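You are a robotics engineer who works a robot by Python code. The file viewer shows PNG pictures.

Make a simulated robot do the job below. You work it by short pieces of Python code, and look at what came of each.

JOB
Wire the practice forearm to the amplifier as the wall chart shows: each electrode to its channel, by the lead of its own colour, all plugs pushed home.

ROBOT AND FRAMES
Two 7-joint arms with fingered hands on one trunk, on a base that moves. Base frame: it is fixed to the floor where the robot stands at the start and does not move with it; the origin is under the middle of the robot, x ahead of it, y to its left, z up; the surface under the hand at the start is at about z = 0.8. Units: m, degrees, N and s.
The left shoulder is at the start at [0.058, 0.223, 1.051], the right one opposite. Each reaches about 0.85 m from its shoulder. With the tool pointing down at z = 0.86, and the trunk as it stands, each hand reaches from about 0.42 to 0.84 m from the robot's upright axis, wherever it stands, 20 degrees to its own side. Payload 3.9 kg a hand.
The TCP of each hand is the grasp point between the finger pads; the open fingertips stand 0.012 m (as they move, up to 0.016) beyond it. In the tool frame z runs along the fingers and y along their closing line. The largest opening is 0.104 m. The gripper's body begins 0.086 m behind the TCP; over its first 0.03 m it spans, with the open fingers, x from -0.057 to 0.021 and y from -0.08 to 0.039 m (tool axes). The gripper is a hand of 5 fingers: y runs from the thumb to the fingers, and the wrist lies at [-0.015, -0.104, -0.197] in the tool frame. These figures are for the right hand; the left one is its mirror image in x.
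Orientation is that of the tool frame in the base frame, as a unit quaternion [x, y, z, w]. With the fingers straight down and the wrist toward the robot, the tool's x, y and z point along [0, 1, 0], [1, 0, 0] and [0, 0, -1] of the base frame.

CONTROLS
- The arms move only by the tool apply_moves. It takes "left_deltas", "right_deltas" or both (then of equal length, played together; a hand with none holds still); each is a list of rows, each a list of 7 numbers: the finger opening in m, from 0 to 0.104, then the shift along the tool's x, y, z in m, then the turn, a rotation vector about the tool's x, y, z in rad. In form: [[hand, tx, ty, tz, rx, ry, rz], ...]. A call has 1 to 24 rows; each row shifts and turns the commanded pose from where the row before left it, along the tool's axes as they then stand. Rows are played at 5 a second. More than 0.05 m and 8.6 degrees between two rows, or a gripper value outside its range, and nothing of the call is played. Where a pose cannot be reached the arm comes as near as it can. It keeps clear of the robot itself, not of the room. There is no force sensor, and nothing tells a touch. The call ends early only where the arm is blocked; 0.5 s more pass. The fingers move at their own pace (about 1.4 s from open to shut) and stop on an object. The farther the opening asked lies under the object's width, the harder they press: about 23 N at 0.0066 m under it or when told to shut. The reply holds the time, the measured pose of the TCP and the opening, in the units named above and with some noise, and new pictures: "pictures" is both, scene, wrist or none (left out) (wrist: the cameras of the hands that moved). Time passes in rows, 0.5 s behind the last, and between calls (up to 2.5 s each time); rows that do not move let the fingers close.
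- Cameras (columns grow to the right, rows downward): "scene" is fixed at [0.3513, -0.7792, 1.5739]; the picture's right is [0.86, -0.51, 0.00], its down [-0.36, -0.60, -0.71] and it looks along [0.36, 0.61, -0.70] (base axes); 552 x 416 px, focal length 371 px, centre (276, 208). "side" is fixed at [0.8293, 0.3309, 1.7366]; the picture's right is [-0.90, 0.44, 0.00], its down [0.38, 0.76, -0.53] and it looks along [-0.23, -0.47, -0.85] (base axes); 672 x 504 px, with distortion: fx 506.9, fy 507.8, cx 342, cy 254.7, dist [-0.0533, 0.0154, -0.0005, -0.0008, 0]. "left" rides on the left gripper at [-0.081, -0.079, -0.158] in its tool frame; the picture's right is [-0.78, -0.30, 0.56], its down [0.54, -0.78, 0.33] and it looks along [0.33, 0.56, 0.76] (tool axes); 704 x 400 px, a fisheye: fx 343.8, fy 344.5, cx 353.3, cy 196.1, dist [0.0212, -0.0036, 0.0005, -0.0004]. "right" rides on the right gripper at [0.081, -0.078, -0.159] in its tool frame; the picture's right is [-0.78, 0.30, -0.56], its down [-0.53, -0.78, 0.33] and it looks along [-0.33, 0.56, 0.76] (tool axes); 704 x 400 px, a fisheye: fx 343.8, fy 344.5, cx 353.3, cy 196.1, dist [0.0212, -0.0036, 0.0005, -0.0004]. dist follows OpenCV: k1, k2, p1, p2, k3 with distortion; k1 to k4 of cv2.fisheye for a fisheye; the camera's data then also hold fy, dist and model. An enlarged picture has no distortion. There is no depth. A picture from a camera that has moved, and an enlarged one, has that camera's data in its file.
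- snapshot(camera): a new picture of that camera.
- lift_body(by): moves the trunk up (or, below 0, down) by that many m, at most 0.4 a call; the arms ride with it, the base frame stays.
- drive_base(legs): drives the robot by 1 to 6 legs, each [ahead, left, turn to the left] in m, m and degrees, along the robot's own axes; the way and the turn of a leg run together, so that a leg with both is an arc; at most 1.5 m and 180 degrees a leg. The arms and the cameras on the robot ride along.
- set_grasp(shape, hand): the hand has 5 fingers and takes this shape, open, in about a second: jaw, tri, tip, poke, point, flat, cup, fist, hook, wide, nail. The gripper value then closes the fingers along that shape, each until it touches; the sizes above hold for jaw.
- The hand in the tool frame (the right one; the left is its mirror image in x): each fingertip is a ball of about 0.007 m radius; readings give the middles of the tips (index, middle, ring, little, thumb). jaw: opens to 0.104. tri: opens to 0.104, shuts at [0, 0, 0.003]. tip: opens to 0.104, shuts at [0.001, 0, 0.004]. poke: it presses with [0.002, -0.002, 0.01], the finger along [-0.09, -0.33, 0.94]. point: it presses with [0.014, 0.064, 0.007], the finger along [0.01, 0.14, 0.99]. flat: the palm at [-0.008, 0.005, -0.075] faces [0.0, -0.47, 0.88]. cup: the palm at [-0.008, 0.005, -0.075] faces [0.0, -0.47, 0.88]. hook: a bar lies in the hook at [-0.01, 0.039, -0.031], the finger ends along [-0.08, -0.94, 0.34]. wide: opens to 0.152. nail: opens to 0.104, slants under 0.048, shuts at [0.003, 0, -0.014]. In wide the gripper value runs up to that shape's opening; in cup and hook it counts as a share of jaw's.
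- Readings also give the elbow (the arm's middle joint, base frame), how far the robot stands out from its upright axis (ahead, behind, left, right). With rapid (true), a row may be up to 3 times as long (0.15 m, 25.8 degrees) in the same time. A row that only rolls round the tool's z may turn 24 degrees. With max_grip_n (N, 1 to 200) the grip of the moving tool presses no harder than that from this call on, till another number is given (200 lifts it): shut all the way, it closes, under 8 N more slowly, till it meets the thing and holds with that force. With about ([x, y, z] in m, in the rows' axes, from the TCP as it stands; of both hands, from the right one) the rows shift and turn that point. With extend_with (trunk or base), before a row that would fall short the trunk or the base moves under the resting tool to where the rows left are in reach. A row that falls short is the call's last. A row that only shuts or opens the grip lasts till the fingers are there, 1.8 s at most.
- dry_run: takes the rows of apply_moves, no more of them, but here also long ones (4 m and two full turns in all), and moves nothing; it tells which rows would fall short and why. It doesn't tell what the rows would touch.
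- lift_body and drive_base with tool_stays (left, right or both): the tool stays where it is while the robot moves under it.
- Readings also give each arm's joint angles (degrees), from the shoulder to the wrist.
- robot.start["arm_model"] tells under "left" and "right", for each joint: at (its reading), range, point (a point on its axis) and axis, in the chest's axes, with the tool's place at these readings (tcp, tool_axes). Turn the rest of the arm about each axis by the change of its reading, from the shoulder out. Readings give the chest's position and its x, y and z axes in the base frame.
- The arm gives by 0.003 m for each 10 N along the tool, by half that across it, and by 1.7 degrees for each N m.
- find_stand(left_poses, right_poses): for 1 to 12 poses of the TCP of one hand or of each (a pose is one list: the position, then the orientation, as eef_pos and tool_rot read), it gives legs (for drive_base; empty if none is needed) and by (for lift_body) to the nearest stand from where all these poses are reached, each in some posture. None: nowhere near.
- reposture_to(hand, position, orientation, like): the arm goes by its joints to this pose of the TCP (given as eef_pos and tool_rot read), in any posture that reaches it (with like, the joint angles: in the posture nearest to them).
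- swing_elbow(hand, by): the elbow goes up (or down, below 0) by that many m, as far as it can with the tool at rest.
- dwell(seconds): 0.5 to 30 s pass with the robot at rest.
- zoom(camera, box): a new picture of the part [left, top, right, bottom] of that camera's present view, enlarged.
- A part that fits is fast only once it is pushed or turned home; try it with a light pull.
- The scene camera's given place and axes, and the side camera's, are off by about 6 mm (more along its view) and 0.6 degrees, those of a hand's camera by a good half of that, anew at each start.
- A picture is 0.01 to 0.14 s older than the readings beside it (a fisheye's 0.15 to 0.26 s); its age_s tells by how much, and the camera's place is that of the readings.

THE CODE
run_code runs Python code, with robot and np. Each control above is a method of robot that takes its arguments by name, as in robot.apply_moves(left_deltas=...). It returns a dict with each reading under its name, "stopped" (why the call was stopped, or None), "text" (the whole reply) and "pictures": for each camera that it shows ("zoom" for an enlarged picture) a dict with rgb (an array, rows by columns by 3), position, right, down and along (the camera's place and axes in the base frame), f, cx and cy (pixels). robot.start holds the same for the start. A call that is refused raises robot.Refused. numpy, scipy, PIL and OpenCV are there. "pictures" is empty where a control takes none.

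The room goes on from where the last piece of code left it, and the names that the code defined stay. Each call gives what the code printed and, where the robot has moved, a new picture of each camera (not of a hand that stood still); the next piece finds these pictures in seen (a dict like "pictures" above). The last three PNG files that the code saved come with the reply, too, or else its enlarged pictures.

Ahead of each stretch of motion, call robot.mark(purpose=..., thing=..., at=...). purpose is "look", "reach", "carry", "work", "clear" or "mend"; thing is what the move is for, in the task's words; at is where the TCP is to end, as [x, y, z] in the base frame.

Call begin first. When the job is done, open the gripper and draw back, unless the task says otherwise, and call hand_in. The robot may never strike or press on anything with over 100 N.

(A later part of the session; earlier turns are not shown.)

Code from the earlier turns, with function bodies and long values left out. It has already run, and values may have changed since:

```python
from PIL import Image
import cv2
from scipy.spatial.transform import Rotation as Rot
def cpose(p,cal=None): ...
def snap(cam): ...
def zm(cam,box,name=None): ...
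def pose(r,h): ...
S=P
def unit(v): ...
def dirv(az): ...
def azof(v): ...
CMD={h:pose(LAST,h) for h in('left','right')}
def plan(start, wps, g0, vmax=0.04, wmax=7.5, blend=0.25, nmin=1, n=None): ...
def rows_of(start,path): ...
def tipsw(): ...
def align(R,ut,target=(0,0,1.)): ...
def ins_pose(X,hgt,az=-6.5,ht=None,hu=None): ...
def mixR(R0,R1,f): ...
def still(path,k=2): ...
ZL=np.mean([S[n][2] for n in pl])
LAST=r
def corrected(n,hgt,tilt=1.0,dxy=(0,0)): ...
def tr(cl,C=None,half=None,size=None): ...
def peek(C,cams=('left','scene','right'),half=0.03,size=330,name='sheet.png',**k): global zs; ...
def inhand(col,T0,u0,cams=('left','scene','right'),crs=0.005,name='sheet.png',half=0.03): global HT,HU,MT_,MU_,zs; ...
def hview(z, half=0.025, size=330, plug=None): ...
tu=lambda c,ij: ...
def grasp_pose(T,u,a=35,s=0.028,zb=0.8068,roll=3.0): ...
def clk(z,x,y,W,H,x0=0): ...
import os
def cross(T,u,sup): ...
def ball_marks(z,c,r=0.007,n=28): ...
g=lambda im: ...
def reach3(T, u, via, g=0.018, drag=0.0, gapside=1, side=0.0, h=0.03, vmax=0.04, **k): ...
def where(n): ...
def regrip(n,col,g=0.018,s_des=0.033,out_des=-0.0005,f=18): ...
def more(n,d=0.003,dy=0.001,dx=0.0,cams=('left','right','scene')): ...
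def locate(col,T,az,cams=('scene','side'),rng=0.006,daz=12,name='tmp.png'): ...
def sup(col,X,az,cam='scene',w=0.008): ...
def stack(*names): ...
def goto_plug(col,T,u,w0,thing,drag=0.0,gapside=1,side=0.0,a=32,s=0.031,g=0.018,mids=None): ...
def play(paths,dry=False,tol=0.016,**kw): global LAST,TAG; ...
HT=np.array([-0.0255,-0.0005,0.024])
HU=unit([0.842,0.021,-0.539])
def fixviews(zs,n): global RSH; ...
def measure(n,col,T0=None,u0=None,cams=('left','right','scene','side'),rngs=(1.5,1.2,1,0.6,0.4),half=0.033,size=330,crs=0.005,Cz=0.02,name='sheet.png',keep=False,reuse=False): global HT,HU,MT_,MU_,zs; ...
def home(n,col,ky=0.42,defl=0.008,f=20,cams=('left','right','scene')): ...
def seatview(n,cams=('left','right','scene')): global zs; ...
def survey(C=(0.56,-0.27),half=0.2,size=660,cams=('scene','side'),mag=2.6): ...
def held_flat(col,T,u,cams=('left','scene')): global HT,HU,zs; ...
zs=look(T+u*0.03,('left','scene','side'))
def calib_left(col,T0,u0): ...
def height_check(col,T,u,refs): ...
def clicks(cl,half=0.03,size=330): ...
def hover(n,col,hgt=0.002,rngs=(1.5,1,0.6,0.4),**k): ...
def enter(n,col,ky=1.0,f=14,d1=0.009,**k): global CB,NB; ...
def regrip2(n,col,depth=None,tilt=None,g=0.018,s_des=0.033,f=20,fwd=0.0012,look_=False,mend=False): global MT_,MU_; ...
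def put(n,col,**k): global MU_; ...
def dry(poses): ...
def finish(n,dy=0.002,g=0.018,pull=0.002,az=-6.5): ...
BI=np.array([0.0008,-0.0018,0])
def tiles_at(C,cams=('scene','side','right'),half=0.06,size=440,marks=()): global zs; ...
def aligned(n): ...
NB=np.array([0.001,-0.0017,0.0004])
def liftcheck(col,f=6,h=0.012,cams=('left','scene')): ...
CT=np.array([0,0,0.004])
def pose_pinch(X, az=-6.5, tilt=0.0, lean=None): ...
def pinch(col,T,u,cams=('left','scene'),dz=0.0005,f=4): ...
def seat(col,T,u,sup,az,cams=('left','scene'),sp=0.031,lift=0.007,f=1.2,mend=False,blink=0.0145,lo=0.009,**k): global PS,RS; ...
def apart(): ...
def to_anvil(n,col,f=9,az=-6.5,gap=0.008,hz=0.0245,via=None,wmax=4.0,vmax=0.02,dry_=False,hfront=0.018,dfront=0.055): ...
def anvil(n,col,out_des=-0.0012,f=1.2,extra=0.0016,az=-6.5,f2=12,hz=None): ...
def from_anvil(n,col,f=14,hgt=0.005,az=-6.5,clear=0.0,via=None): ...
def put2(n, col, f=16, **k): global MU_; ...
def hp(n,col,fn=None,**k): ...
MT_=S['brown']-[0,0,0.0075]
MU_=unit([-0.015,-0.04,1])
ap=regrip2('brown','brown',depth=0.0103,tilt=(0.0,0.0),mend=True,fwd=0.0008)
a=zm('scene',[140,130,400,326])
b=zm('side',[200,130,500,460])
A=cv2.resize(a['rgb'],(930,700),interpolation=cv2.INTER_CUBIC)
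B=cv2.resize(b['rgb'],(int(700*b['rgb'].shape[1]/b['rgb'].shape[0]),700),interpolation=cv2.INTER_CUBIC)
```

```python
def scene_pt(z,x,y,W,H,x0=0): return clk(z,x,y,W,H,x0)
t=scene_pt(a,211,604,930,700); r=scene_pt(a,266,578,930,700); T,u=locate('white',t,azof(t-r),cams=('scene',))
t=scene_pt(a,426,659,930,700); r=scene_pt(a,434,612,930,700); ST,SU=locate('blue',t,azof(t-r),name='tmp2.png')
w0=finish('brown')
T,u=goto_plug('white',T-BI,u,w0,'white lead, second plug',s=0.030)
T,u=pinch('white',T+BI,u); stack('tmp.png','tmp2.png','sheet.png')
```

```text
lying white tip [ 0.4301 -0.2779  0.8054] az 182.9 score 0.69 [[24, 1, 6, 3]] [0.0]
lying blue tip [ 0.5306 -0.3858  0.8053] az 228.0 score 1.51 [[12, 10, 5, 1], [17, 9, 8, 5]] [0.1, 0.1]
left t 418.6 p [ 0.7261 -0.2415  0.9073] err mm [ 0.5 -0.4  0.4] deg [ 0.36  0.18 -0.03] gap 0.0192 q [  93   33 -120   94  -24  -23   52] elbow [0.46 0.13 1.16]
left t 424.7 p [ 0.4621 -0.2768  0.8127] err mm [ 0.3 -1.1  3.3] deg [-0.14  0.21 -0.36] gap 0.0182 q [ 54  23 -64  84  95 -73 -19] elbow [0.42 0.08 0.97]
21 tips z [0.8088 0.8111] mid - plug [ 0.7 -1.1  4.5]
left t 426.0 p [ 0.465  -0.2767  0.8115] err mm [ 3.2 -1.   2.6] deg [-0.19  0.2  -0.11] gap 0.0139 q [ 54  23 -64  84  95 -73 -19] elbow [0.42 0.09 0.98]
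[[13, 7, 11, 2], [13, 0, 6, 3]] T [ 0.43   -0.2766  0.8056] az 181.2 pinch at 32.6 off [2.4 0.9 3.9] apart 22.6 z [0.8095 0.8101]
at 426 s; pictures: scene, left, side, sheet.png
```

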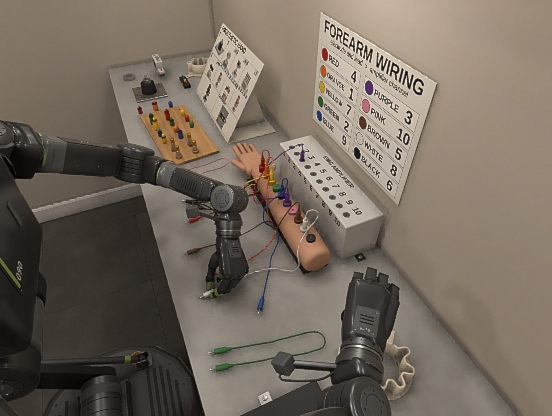

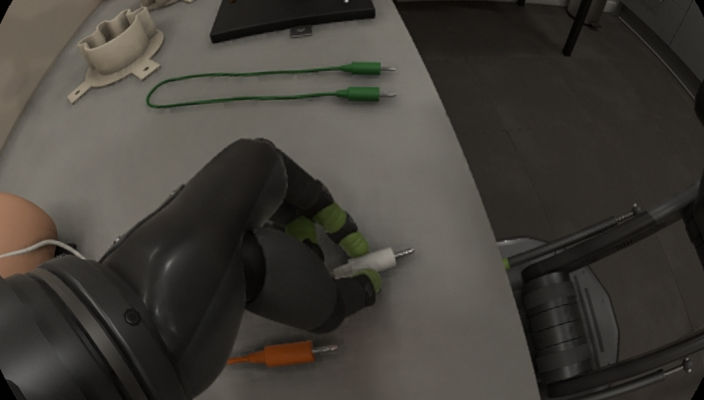

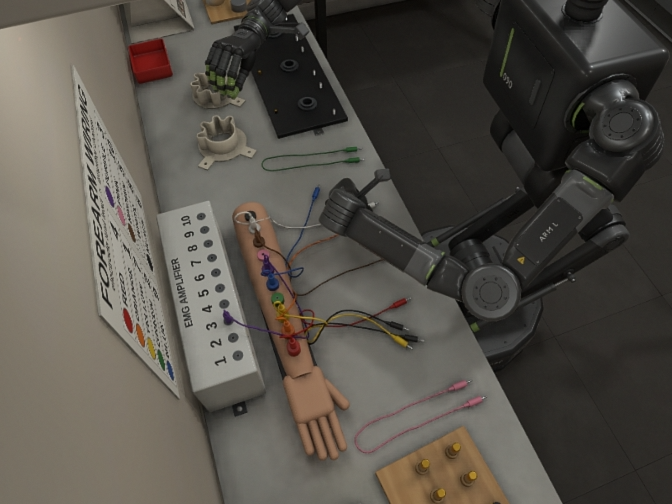

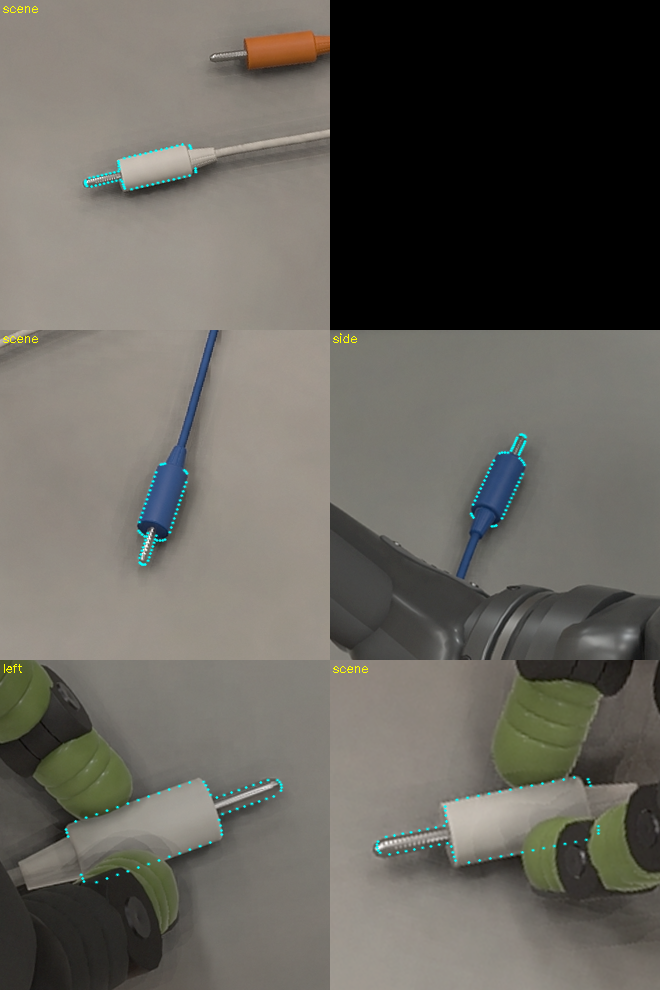

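```python
PITCH=15.0
def rest_target(ST,SU,az,sx=0.0225,sc=0.0478):
    X=ST+SU*sx; d=-dirv(az); u=d*np.cos(np.radians(PITCH))+np.array([0,0,np.sin(np.radians(PITCH))])
    T=X-d*(sc*np.cos(np.radians(PITCH))+0.0012); T[2]=0.8056-0.014*u[2]
    return T,u
def to_rest(col,T,u,ST,SU,az,sx=0.0225,bias=None,cams=('left','scene'),via=None,h=0.020,hov=0.0035,vmax=0.024,wmax=4.2,mend=False):
    global RT
    p0,R0=CMD['left']; pm,_=pose(LAST,'left'); Tt,ut=rest_target(ST,SU,az,sx); RT=(Tt,ut); zz=np.array([0,0,1.])
    Dy=Rot.from_rotvec([0,0,np.radians((az-azof(-u)+180)%360-180)]).as_matrix(); D=align(np.eye(3),Dy@u,ut)@Dy
    b=np.array([0.0018,-0.0012,0.001]) if bias is None else np.array(bias)
    p1=Tt+D@(pm-T)-b+zz*hov; R1=D@R0; top_=max(p0[2]+h,p1[2]+0.008)
    a=p0+(p1-p0)*0.12; a[2]=top_; c=p0+(p1-p0)*0.88; c[2]=top_
    robot.mark(purpose='mend' if mend else 'carry',thing='%s plug onto a rest, to seat the pinch'%col,at=list(map(float,p1)))
    path=[(p0+zz*0.0055,R0,0.0)]+still(plan((p0+zz*0.0055,R0),[(a,mixR(R0,R1,0.12))]+(via or [])+[(c,mixR(R0,R1,0.9)),(p1,R1)],0.0,vmax=vmax,wmax=wmax),1)
    t=robot.dry_run(left_deltas=rows_of(CMD['left'],[path[len(path)//3],path[2*len(path)//3],path[-1],(p1-zz*0.009,R1,0.0)]))['text']
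    if not t.startswith('every row'): print(t); raise RuntimeError('reach')
    play({'left':path},hold=True,max_grip_n=6)
    p,R=pose(LAST,'left'); T,u=inhand(col,p+R@HT,R@HU,cams=cams,crs=0.002,half=0.04)
    e=(T+u*0.045)-(Tt+ut*0.045); print('relief off target',(e*1000).round(1),'pitch %.1f az %.1f'%(np.degrees(np.arcsin(u[2])),azof(-u))); return T,u
T,u=to_rest('white',T,u,ST,SU,158)
```

```text
left t 428.7 p [ 0.53   -0.3646  0.8205] err mm [ 0.4 -1.6  1.2] deg [-0.1   0.05  0.07] gap 0.0082 q [ 67   0 -67  52  93 -81 -50] elbow [ 0.45 -0.05  1.02]
[[12, 8, 10, 4], [11, 1, 8, 5]] voff [0.5, 0.0]
in hand [-25.7  -2.   25. ] [ 0.837  0.013 -0.547] lean 33.2 pinch at 32.7 off [ 2.5 -0.5  3.9] tips apart 21.3
relief off target [-0.2  1.5  2. ] pitch 16.3 az 159.0
at 429 s; pictures: scene, left, side, sheet.png
```

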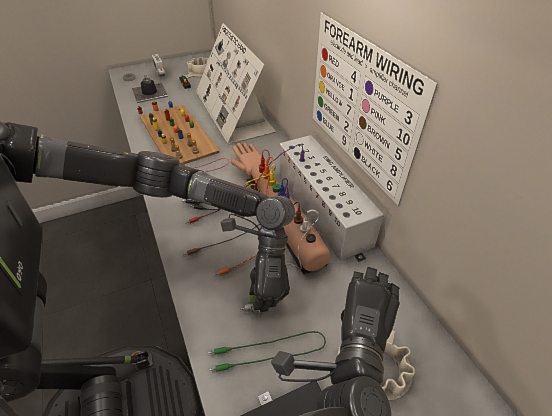

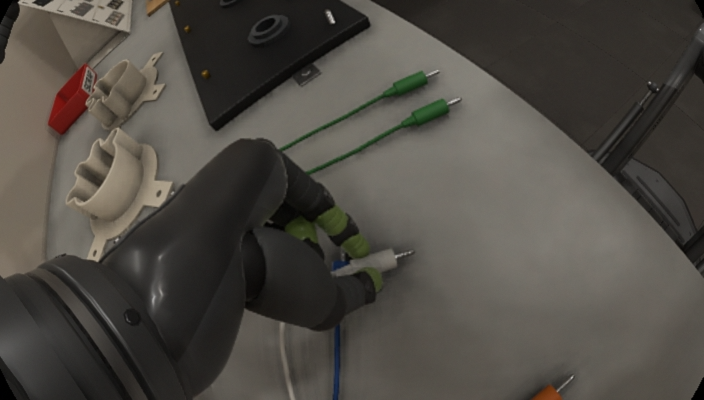

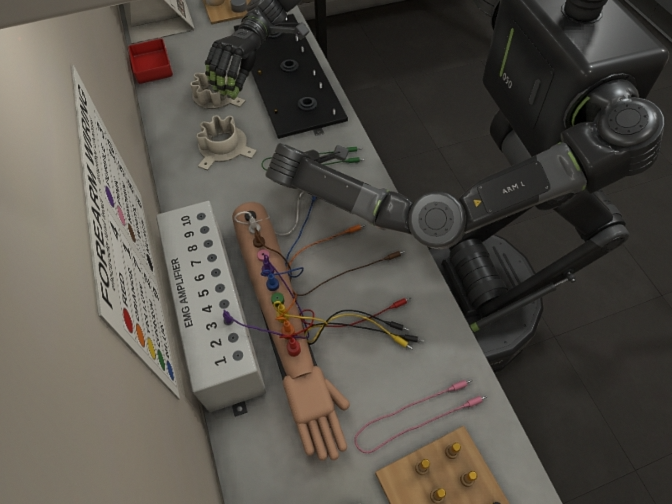

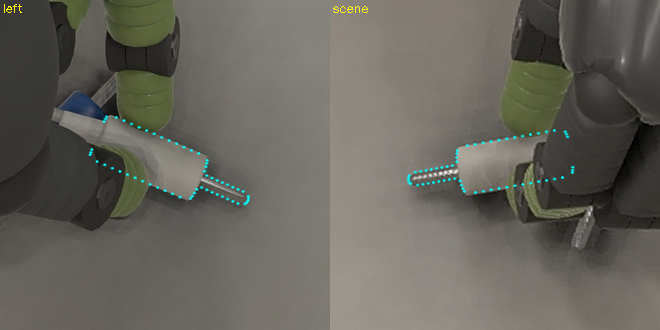

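```python
def press_rest(col,T,u,zb=0.8098,cams=('left','scene'),f=1.2):
    p0,R0=CMD['left']; Tt,ut=RT; e=(T+u*0.045)-(Tt+ut*0.045); e[2]=0; e=np.clip(e,-0.003,0.003)*0.7
    dz=tipsw()[:,2].mean()-zb+0.0008; print('down %.1f'%(dz*1000))
    robot.mark(purpose='work',thing='%s plug: seat the pinch round its middle'%col,at=list(map(float,p0-[0,0,dz])))
    play({'left':[(p0-e*min(1,k*3)-[0,0,dz*k],R0,0.0) for k in (0.3,0.55,0.8,1,1)]},max_grip_n=f)
    print(LAST['left_fingertips'][0],LAST['left_fingertips'][4],'z',tipsw()[:,2].round(4))
    s=(CT-HT)@HU; c=T+u*s-e; c[2]=0.8056+(s-0.014)*ut[2]; u=unit(np.r_[unit(u[:2])*np.cos(np.radians(PITCH)),ut[2]])
    T,u=inhand(col,c-u*s,u,cams=cams,crs=0.002,half=0.03); print('pitch %.1f, heights'%np.degrees(np.arcsin(u[2])),[round(float(T[2]+u[2]*k-0.8)*1000,1) for k in (0.014,s,0.046)]); return T,u
T,u=press_rest('white',T,u)
im=np.array(Image.open('sheet.png')); Image.fromarray(np.hstack([im,hview(zs['left'])])).save('sheet.png')
```

```text
down 8.7
left t 430.1 p [ 0.5308 -0.3649  0.8131] err mm [ 1.1 -0.8  2.5] deg [-0.1   0.05  0.07] gap 0.0083 q [ 66  -1 -67  50  92 -81 -52] elbow [ 0.45 -0.06  1.02]
[-0.0014, 0.0095, 0.0042] [-0.0003, -0.0142, 0.0034] z [0.8091 0.8105]
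[[17, 8, 12, 3], [13, 0, 8, 5]] voff [0.5, 0.0]
in hand [-28.5  -3.   18.3] [ 0.866  0.015 -0.499] lean 29.9 pinch at 31.2 off [-0.6 -0.2 -1.1] tips apart 23.7
pitch 13.1, heights [5.5, 9.8, 12.7]
at 430 s; pictures: scene, left, side, sheet.png
```

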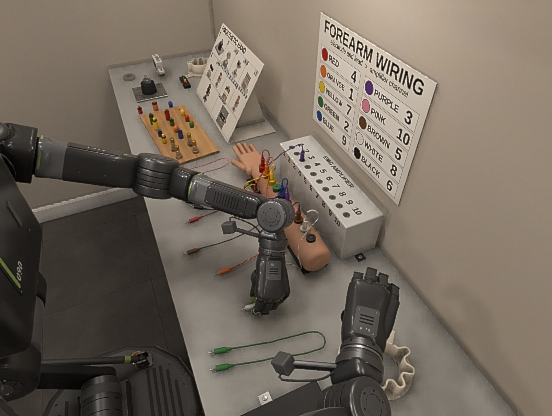

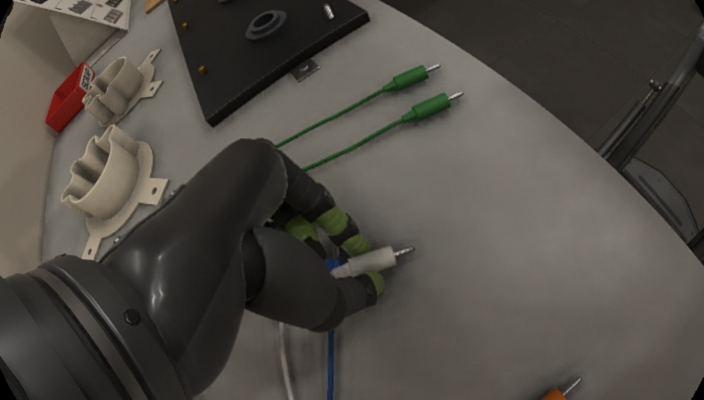

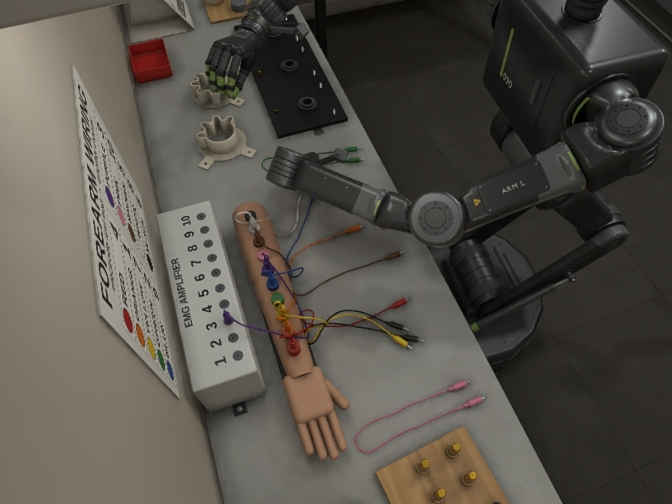

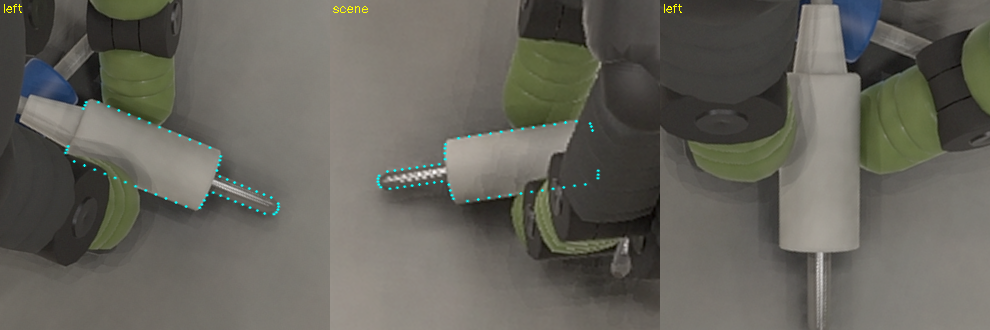

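```python
def carry3(n,col,hgt=0.005,az=-6.5,wmax=6.0,vmax=0.03,via=None,clear=0.03,f=12,dry_=False,dfront=None,side=0.0):
    global HU,HT
    p0,R0=CMD['left']; s=(CT-HT)@HU; c=HT+HU*s; c[1]=-0.0003; hu=unit([HU[0],0.05,HU[2]]); ht=c-hu*s
    p1,R1=ins_pose(S[n],hgt,az=az,ht=ht,hu=hu); p1=p1+[-0.0005,0.0006,0]; fw=dirv(az); amp=not isinstance(n,str); zc=p1[2]+clear
    front=p1-fw*(dfront or (0.15 if amp else 0.06))+dirv(az+90)*side; front[2]=zc
    pl=p0+[0,0,0.014]; m=pl+(front-pl)*0.4; m[2]=pl[2]+(zc-pl[2])*0.65
    wps=(via or [(m,mixR(R0,R1,0.45))])+[(front,R1),(np.r_[(p1-fw*(0.03 if amp else 0.012))[:2],max(p1[2]+0.01,zc-0.008)],R1),(p1,R1)]
    path=[(p0+[0,0,0.001],R0,0.0),(p0+[0,0,0.005],R0,0.0),(pl,R0,0.0)]+still(plan((pl,R0),wps,0.0,vmax=vmax,wmax=wmax,blend=0.5),2)
    if dry_: return play({'left':path},dry=True)
    robot.mark(purpose='carry',thing='%s plug to %s'%(col,where(n)),at=list(map(float,p1)))
    r=play({'left':path},max_grip_n=f,hold=True); HT,HU=ht,hu; print(len(path),r['left_fingertips'][0],r['left_fingertips'][4])
    return measure(n,col,crs=0.004,half=0.033)
T,u=carry3(8,'white')
```

```text
left t 435.8 p [ 0.821  -0.2545  0.9682] err mm [ 1.5 -0.6  1.2] deg [ 0.1   0.44 -0.15] gap 0.0076 q [ 74  26 -71  70  67 -25 -65] elbow [0.46 0.09 1.07]
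25 [-0.0014, 0.0095, 0.0042] [0.0, -0.0123, 0.0036]
L [-0.5 -1.  -0.1] 0.41 0.30  | R [-0.4  0.6  0.6] 0.37 0.31  | 
inliers [[3, 1, 2, 0], [1, 3, 2, 0], [2, 6, 2, 3], [6, 3, 1, 3]] voff [0.13, 0.15, 0.04, 0.05]
in hand lean 33.6 skew -6.9 pinch at 29.0 out 0.2 | TIP-HOLE mm [ 3.03 -6.78  8.28] tilt deg [-2.1 10. ] tool-CMD [ 0.7 -0.1 -0.3]
at 436 s; pictures: scene, left, side, sheet.png
```

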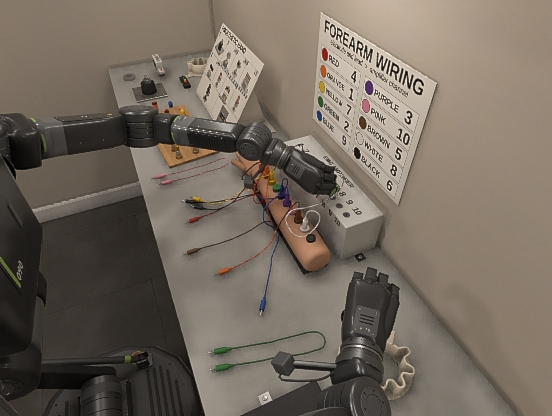

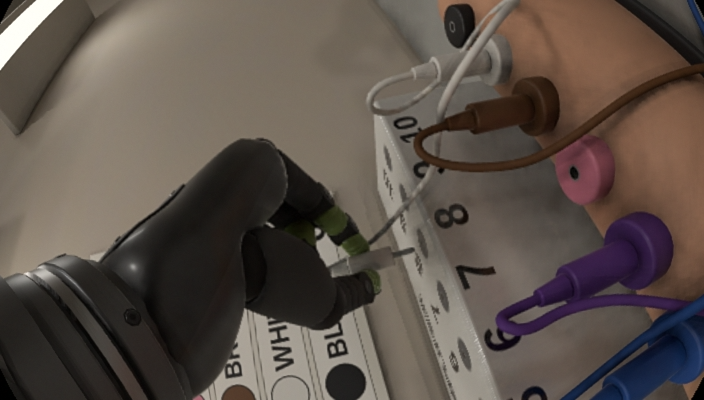

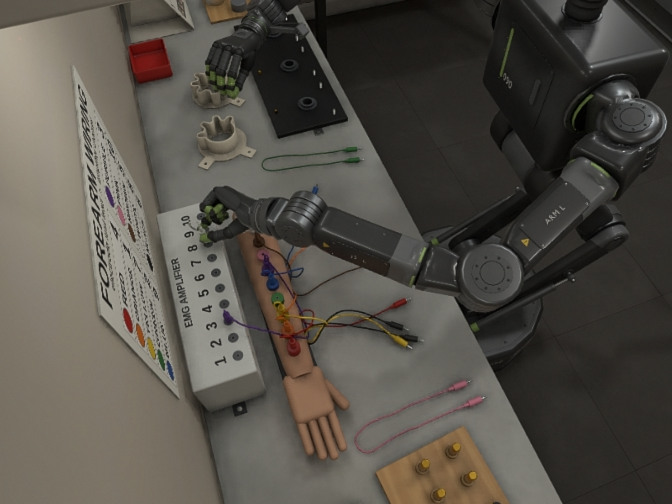

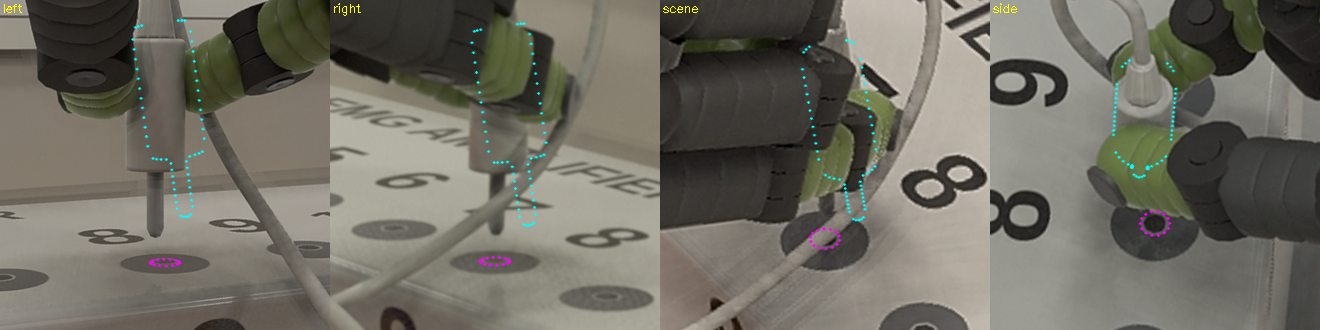

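```python
def refit(n,col,cl,u0=(0,0,1),Cz=0.02,half=0.033,**k):
    X,e=tr(cl,S[n]+[0,0,Cz],half,330); print('clicked',((X-S[n])*1000).round(1),np.round(np.array(e)*1000,2))
    return measure(n,col,T0=X,u0=unit(u0),crs=0,reuse=True,rngs=(1.2,1,0.6,0.4),**k)
T,u=refit(8,'white',{'left':(155,237),'right':(167,235)},u0=(0,-0.02,1))
```

```text
clicked [1.9 1.1 4.9] [0.07 0.07]
inliers [[0, 16, 6, 5], [3, 12, 0, 5], [2, 12, 2, 1], [5, 9, 6, 5]] voff [0.15, 0.04, 0.05, 0.04]
in hand lean 29.2 skew 3.2 pinch at 31.5 out 0.2 | TIP-HOLE mm [1.57 1.3  5.04] tilt deg [ 1.1 -0.6] tool-CMD [ 0.6 -0.1 -0.3]
at 436 s; pictures: sheet.png
```

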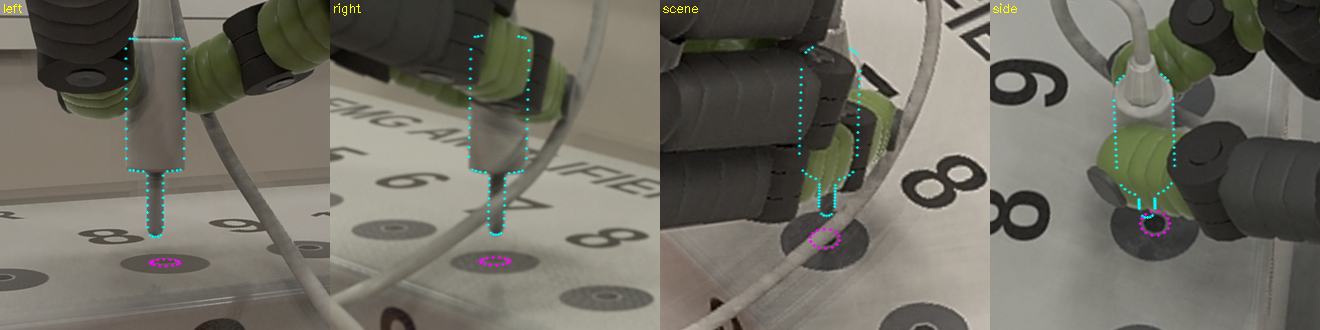

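```python
def enter(n,col,ky=1.0,f=14,d1=0.009,**k):
    global NB,MT_,MU_
    NB=pose(LAST,'left')[0]-CMD['left'][0]; NB[2]=0.0004
    p1,R1=corrected(n,0.0,tilt=0.7); h0=max(0.0,(MT_-S[n])[2]); far=np.hypot(*(MT_-S[n])[:2])>0.001
    robot.mark(purpose='work',thing='%s plug into %s'%(col,where(n)),at=list(map(float,p1-[0,0,0.014])))
    rows=[(0,-min(0.003,h0))]*int(h0>0.0045 or far)+[(0,-0.0015)]*int(far)+[(0,-0.0004),(0,0.0015),(0.0003,0.004),(0.0008,0.0065),(0.0012,d1),(0.0012,d1)]
    play({'left':[(p1+[0,y*ky,-d],R1,0.0) for y,d in rows]},max_grip_n=f)
    ft=np.array(LAST['left_fingertips'])[[0,4]]; print(ft[0],ft[1],'apart %.1f'%(apart()*1000))
    T,u=measure(n,col,T0=S[n]+[0,0,-0.0065],u0=unit([0.0,0,1]),crs=0,half=0.03,rngs=(2,1.5,1,0.6,0.4),name='in.png',**k)
    d=T-S[n]; ez=(pose(LAST,'left')[0]-CMD['left'][0])[2]
    ok=bool(np.hypot(*d[:2])<0.0022 and -0.0098<d[2]<-0.004 and np.hypot(*u[:2])<0.10 and ez<0.0048 and apart()>0.018)
    if ok: MT_=S[n]+[0,0,d[2]]
    return ok
def put2(n,col,f=16,**k):
    global MU_
    if not enter(n,col,f=f): print('NOT pushed home'); return
    s=(CT-HT)@HU; out=(HT+HU*s-CT)@unit([-HU[2],0,HU[0]]); ft=np.array(LAST['left_fingertips'])[[0,4]]
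    if s<0.027 or not -0.0024<out<0.0018 or apart()<0.0195 or ft[1,0]-ft[0,0]>0.0038:
        ap=regrip2(n,col); MU_=unit(MU_*[0.6,0.6,1])
        if not 0.0185<ap<0.024: print('regrip doubtful'); seatview(n); stack('in.png','sheet.png'); return
    MU_=unit(MU_*[0.7,0.7,1]); home(n,col,**k); stack('in.png','sheet.png')
put2(8,'white')
```

```text
left t 437.8 p [ 0.819  -0.2556  0.955 ] err mm [ 1.5 -1.9  2.1] deg [-0.18  0.18 -0.22] gap 0.0039 q [ 72  27 -71  70  66 -23 -65] elbow [0.46 0.1  1.05]
[-0.0018  0.0095  0.0046] [ 0.0008 -0.0112  0.0026] apart 21.0
L [-0.4 -0.8  0.3] 0.27 0.24  | R [ 0.2 -0.2 -0.1] 0.33 0.27  | 
inliers [[3, 13, 11, 3], [7, 11, 2, 0], [0, 4, 0, 0], [9, 10, 6, 2]] voff [0.24, 0.07, 0.04, 0.03]
in hand lean 30.2 skew 4.1 pinch at 31.4 out 0.4 | TIP-HOLE mm [-0.09 -0.2  -7.26] tilt deg [-1.2 -0.6] tool-CMD [-0.4 -0.9  1.4]
left t 439.3 p [ 0.8202 -0.2547  0.9467] err mm [ 2.3 -4.1  8.2] deg [-0.75 -0.21 -0.4 ] gap 0.0037 q [ 71  27 -71  70  66 -21 -66] elbow [0.46 0.1  1.05]
D 14.5 [-0.0002, 0.01, 0.0036] [0.0005, -0.0108, 0.0032]
at 439 s; pictures: scene, left, side, sheet.png
```

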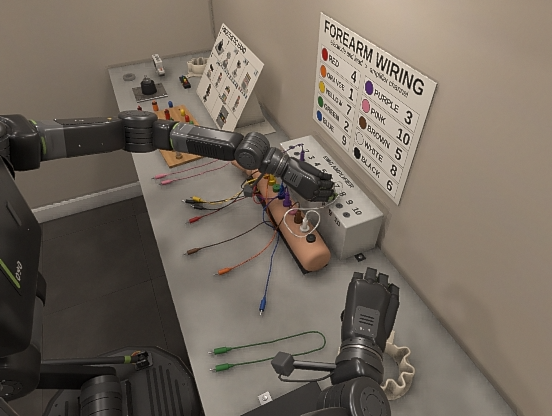

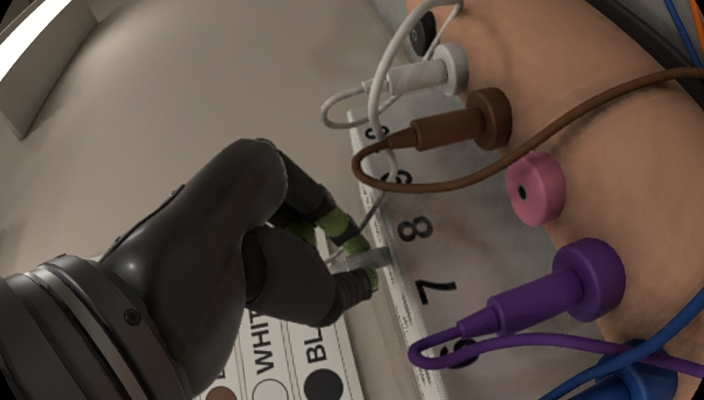

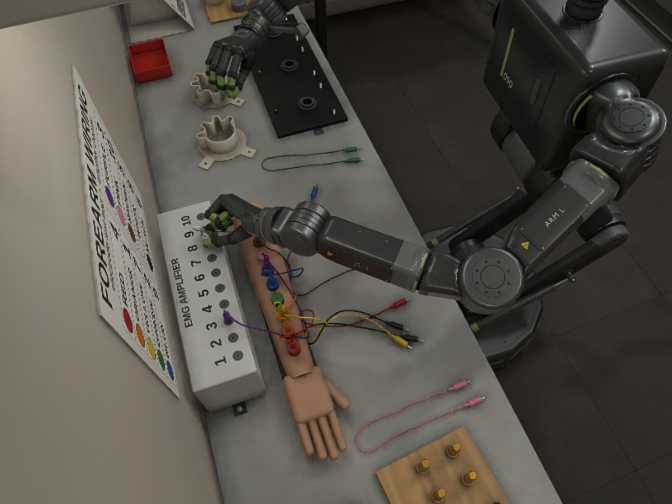

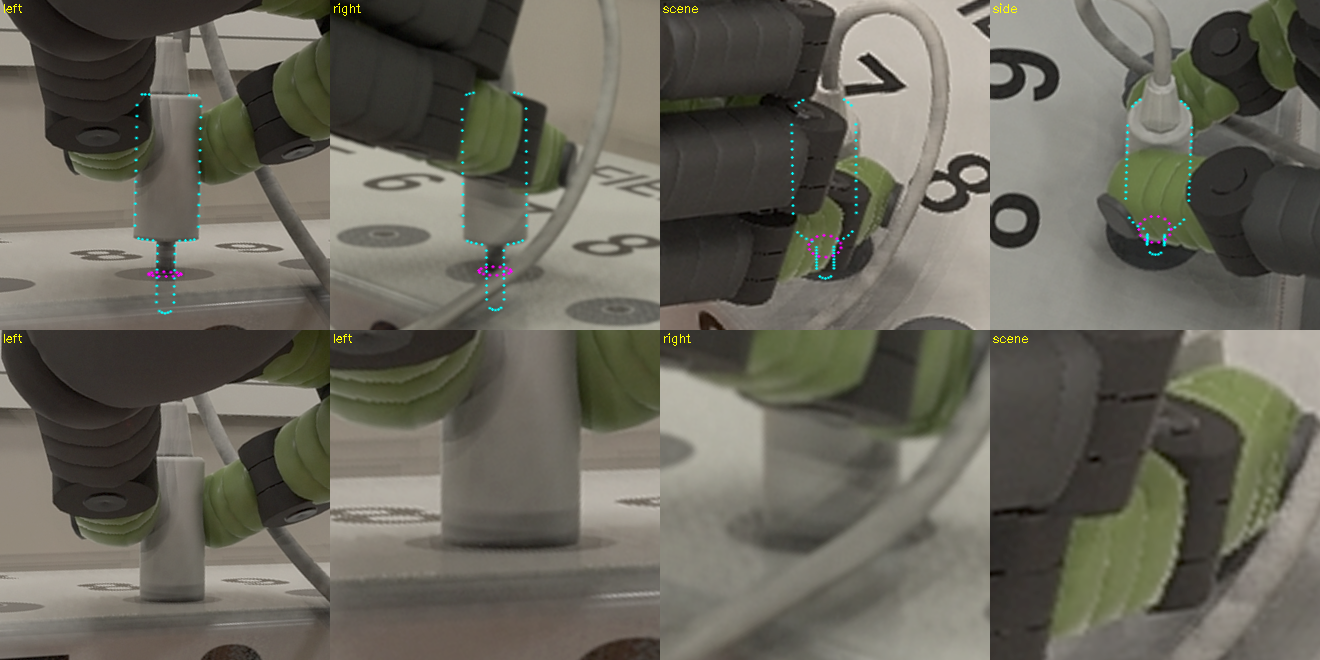

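```python
print('right cam',cpose(snap('right'))[0])
T,u=locate('green',S['greenB'],163); ST,SU=locate('blue',ST,azof(-SU),name='tmp2.png')
w0=finish(8)
pg,Rg=grasp_pose(T,u,a=32,s=0.030)
T,u=goto_plug('green',T-BI*[1.6,0.8,1],u,w0,'green lead, first plug',s=0.0295,mids=[((0.70,-0.27,0.995),0.22),((0.55,-0.34,0.93),0.7)])
T,u=pinch('green',T+BI*[1.6,0.8,1],u); stack('tmp.png','tmp2.png','sheet.png')
```

```text
right cam [ 0.4806 -0.5898  1.0571]
lying green tip [ 0.3965 -0.4097  0.8053] az 161.1 score 1.74 [[18, 6, 11, 2], [12, 8, 8, 5]] [0.0, 0.0]
lying blue tip [ 0.5335 -0.3903  0.8052] az 229.1 score 1.55 [[12, 10, 5, 1], [24, 13, 8, 5]] [0.1, 0.1]
left t 441.0 p [ 0.8206 -0.2534  0.9475] err mm [ 2.7 -0.8  1.4] deg [ 0.12  0.26 -0.05] gap 0.0168 q [ 71  26 -71  70  66 -22 -66] elbow [0.46 0.09 1.05]
left t 445.6 p [ 0.4271 -0.4212  0.8127] err mm [ 2.  -1.4  3.3] deg [-0.13  0.13  0.14] gap 0.0177 q [ 70  -8 -85  50 113 -75 -39] elbow [ 0.44 -0.1   1.03]
21 tips z [0.8095 0.8107] mid - plug [ 2.8 -1.1  4.6]
left t 446.9 p [ 0.4271 -0.4226  0.8122] err mm [ 2.  -2.8  3.3] deg [ 0.08  0.24 -0.04] gap 0.0142 q [ 70  -8 -85  49 113 -75 -40] elbow [ 0.44 -0.1   1.04]
[[16, 4, 10, 3], [17, 1, 11, 1]] T [ 0.3972 -0.4096  0.8053] az 159.1 pinch at 30.3 off [ 2.  -0.6  3.2] apart 23.3 z [0.8104 0.8112]
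at 447 s; pictures: scene, left, side, sheet.png
```

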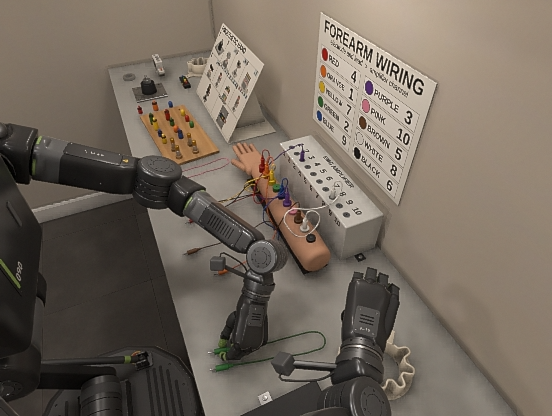

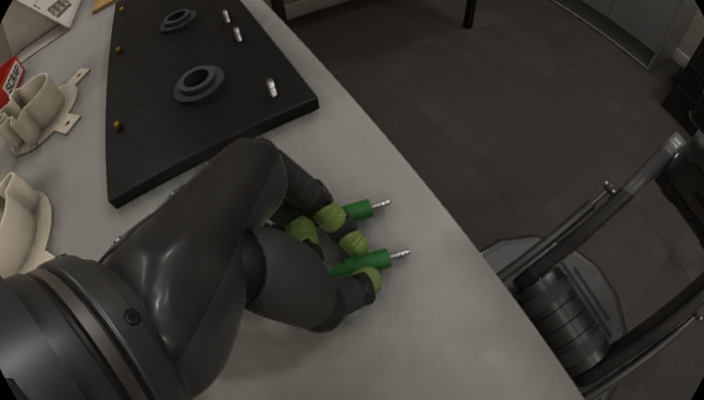

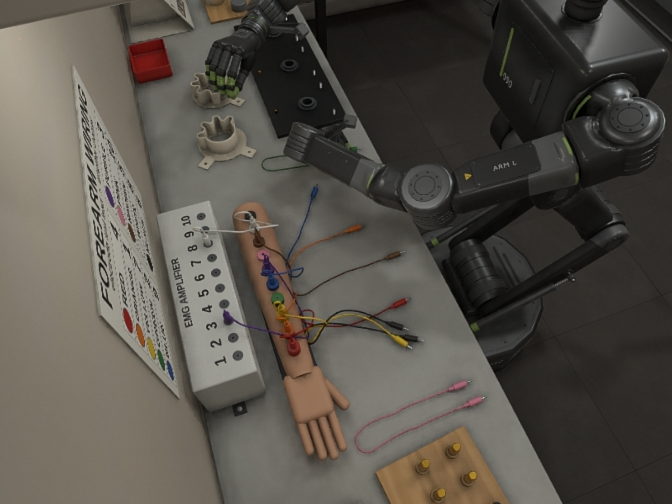

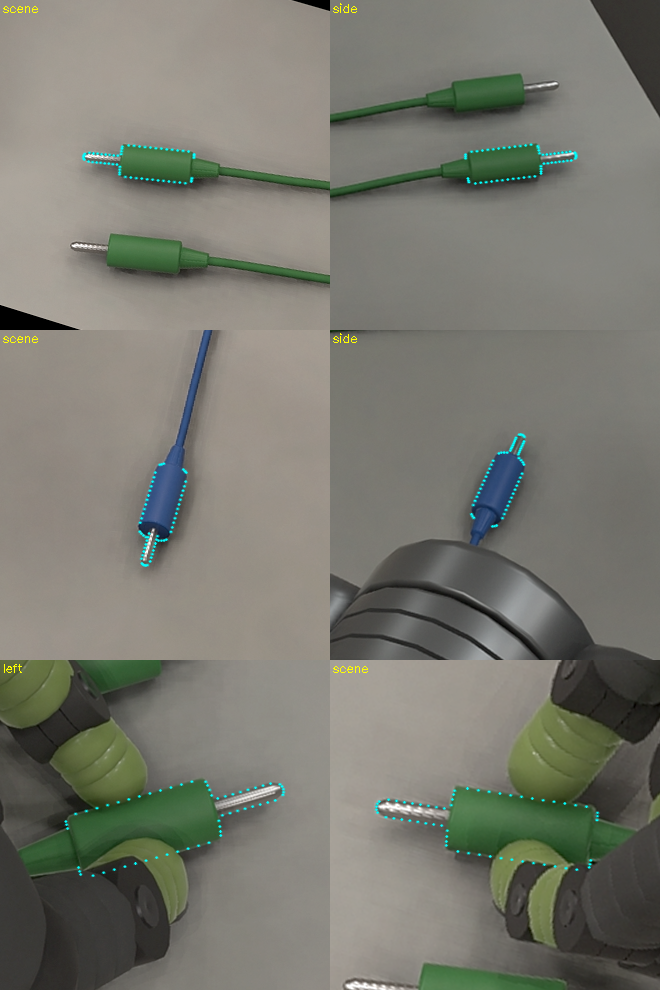

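```python
def rest(col,T,u,ST,SU,az,cams=('left','scene'),zb=0.8098,**k):
    T,u=to_rest(col,T,u,ST,SU,az,cams=cams,**k); os.rename('sheet.png','hov.png')
    e=(T+u*0.045)-(RT[0]+RT[1]*0.045)
    if np.hypot(*e[:2])>0.0045 or not -0.002<e[2]<0.008 or not 8<np.degrees(np.arcsin(u[2]))<23: print('NOT pressed'); return T,u
    T,u=press_rest(col,T,u,cams=cams,zb=zb)
    Image.fromarray(np.hstack([np.array(Image.open('hov.png'))[:,:660],np.array(Image.open('sheet.png'))[:,330:660],hview(zs['left'])])).save('sheet.png'); os.remove('hov.png'); return T,u
T,u=rest('green',T,u,ST,SU,158,bias=(0.001,-0.0012,0.001))
```

```text
left t 449.2 p [ 0.5331 -0.3678  0.8212] err mm [ 2.8 -0.9  1.8] deg [ 0.05  0.51 -0.19] gap 0.0 q [ 74   1 -83  49 110 -74 -53] elbow [ 0.46 -0.06  1.06]
Traceback (most recent call last):
  File "code194", line 7, in <module>
    T,u=rest('green',T,u,ST,SU,158,bias=(0.001,-0.0012,0.001))
        ~~~~^^^^^^^^^^^^^^^^^^^^^^^^^^^^^^^^^^^^^^^^^^^^^^^^^^
  File "code194", line 2, in rest
    T,u=to_rest(col,T,u,ST,SU,az,cams=cams,**k); os.rename('sheet.png','hov.png')
        ~~~~~~~^^^^^^^^^^^^^^^^^^^^^^^^^^^^^^^^
  File "code188", line 17, in to_rest
    play({'left':path},hold=True,max_grip_n=6)
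    ~~~~^^^^^^^^^^^^^^^^^^^^^^^^^^^^^^^^^^^^^^
RuntimeError: plug lost
at 449 s; pictures: scene, left, side
```

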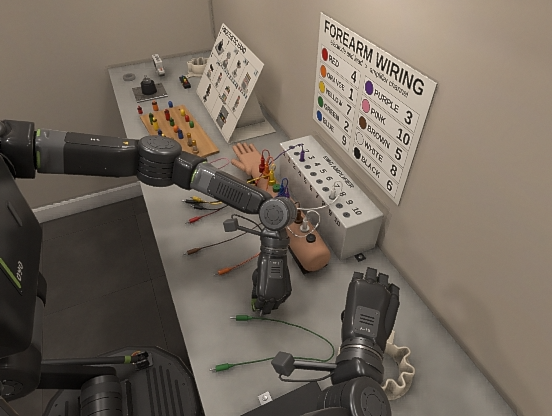

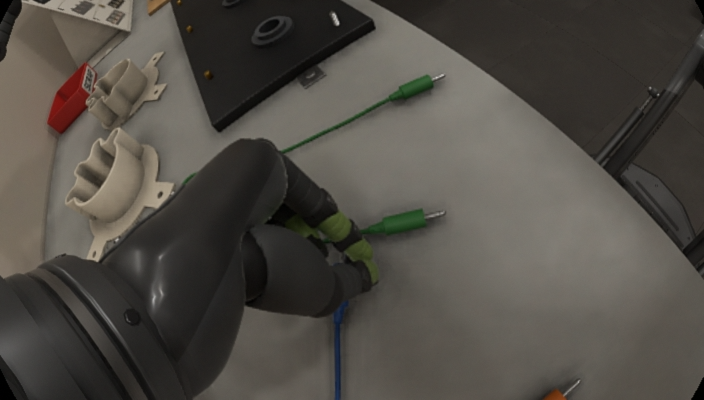

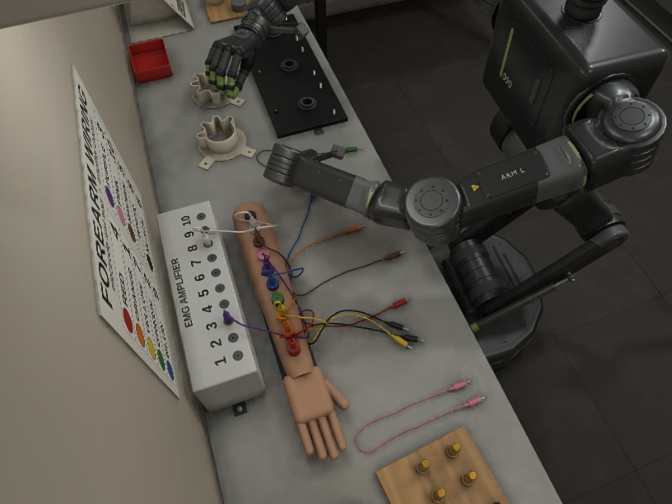

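```python
import inspect
print(BI,ZL)
survey(C=(0.55,-0.33),half=0.2)
```

```text
[ 0.0008 -0.0018  0.    ] 0.8054740513631184
at 449 s; pictures: sheet.png
```

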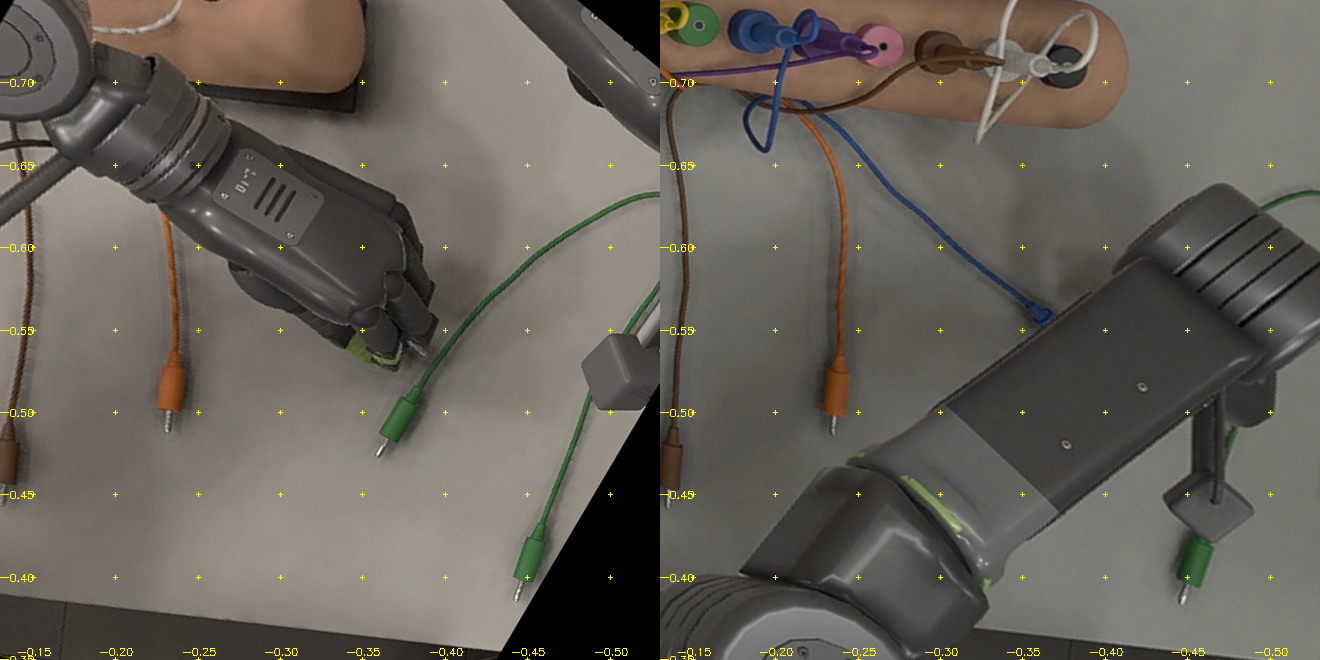

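```python
T,u=locate('green',(0.473,-0.359),150,cams=('scene','left'))
ST,SU=locate('blue',(0.5335,-0.3903),229,cams=('scene','left'),name='tmp2.png')
stack('tmp.png','tmp2.png')
```

```text
        if hold and apart()<0.018:
            rep('left'); raise RuntimeError('plug lost')
        if r['stopped'] or bad:
            print('STOPPED',r['stopped'],'off' if bad else ''); print(r['text'])
            for h in paths: rep(h); CMD[h]=pose(r,h)
            raise RuntimeError('stopped')
    for h in paths: rep(h)
    return r

lying green tip [ 0.472  -0.3597  0.8053] az 148.8 score 1.59 [[19, 12, 8, 3], [24, 3, 10, 3]] [0.1, 1.1]
lying blue tip [ 0.5346 -0.3818  0.8054] az 217.9 score 0.13 [[0, 7, 0, 0], [4, 2, 0, 3]] [0.0, 0.3]
at 449 s; pictures: sheet.png
```

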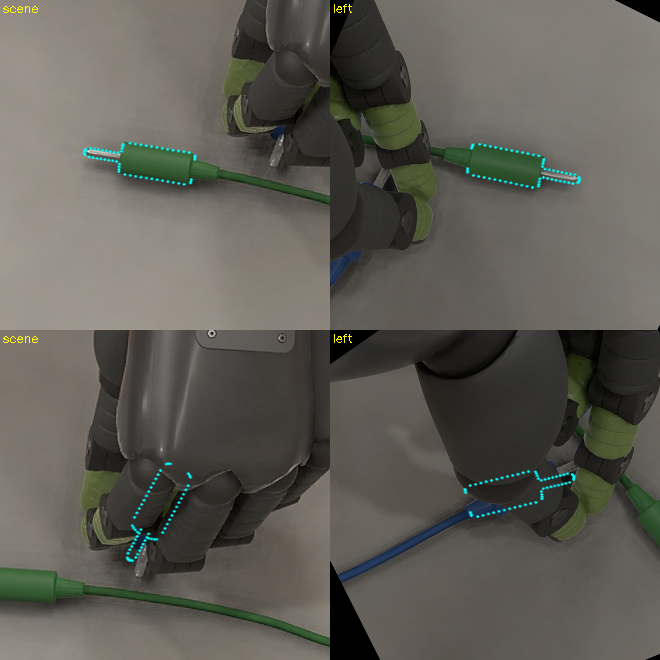

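```python
pg,Rg=grasp_pose(T-BI,u,a=32,s=0.030); p0,R0=CMD['left']; print(p0,pg,tipsw())
robot.mark(purpose='mend',thing='green plug that slipped out: take it again',at=list(map(float,pg)))
Tg,ug=reach3(T-BI,u,[(p0+[-0.004,0,0.014],mixR(R0,Rg,0.2),0.008)],a=32,s=0.030,g=0.018,h=0.012)
T,u=Tg+BI,ug
print(LAST['left_fingertips'][0],LAST['left_fingertips'][4])
ST,SU=locate('blue',(0.5335,-0.3903),229,cams=('scene','left'),name='tmp2.png')
peek(T+u*0.028,cams=('left','scene'),half=0.035,name='tmp.png')
stack('tmp.png','tmp2.png')
```

```text
[ 0.5303 -0.3669  0.8194] [ 0.4984 -0.3758  0.8099] [[ 0.5287 -0.3712  0.8182]
 [ 0.5337 -0.3615  0.8183]]
STOPPED None off
time: 450.8
left_eef_pos: [0.5034, -0.375, 0.8339]
left_tool_rot: [0.932, -0.245, -0.251, -0.092]
left_finger_gap: 0.0178
left_shape: tip
left_fingertips: [[-0.0004, 0.0162, 0.0049], [0.0084, -0.0037, -0.0475], [0.0257, -0.0075, -0.0543], [0.0364, -0.008, -0.0624], [-0.0001, -0.0159, 0.0032]]
left_joint angles: [76.0, -21.7, -79.4, 8.1, 110.6, -97.5, -70.6]
left_elbow: [0.4137, -0.1723, 1.0776]
left hand out of reach, approached as far as the arm can: row 5 (row 5: joint 2 at its end (1 is at the shoulder); short by 0.006 m and 1.0 degrees)
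right_eef_pos: [0.6593, -0.5398, 1.0117]
right_tool_rot: [0.371, 0.835, 0.371, 0.166]
right_finger_gap: 0.0104
right_shape: jaw
right_fingertips: [[0.0058, 0.0119, 0.0046], [-0.0113, 0.0121, 0.0044], [-0.0271, 0.0127, 0.001], [-0.043, 0.0145, -0.0125], [0.0002, -0.0131, 0.0029]]
right_joint angles: [104.9, 55.3, -126.8, 78.7, -141.6, -37.7, -124.7]
right_elbow: [0.2306, -0.7133, 1.1921]
left joints allow a turn about the tool's z of: [0.0, 0.0]
trunk travel left (down, up): [-0.276, 0.116]
robot x, y, heading: [0.0924, -0.2008, -9.8]
stands out: [0.66, 0.38, 0.292, 0.559]
chest position: [0.0809, -0.1993, 1.1622]
chest axes: [[0.9837, -0.1722, -0.0513], [0.1725, 0.985, 0.0019], [0.0502, -0.0107, 0.9987]]
left t 450.8 p [ 0.5034 -0.375   0.8339] err mm [ 5.   0.8 24.5] deg [-0.64 -0.64  0.95] gap 0.0178 q [ 76 -22 -79   8 111 -98 -71] elbow [ 0.41 -0.17  1.08]
Traceback (most recent call last):
  File "code198", line 3, in <module>
    Tg,ug=reach3(T-BI,u,[(p0+[-0.004,0,0.014],mixR(R0,Rg,0.2),0.008)],a=32,s=0.030,g=0.018,h=0.012)
          ~~~~~~^^^^^^^^^^^^^^^^^^^^^^^^^^^^^^^^^^^^^^^^^^^^^^^^^^^^^^^^^^^^^^^^^^^^^^^^^^^^^^^^^^^
  File "code121", line 17, in reach3
    r=play({'left':path}); tw=tipsw(); print(len(path),'tips z',tw[:,2].round(4),'mid - plug',((tw.mean(0)-(T+u*k.get('s',0.028)))*1000).round(1))
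RuntimeError: stopped
at 451 s; pictures: scene, left, side
```

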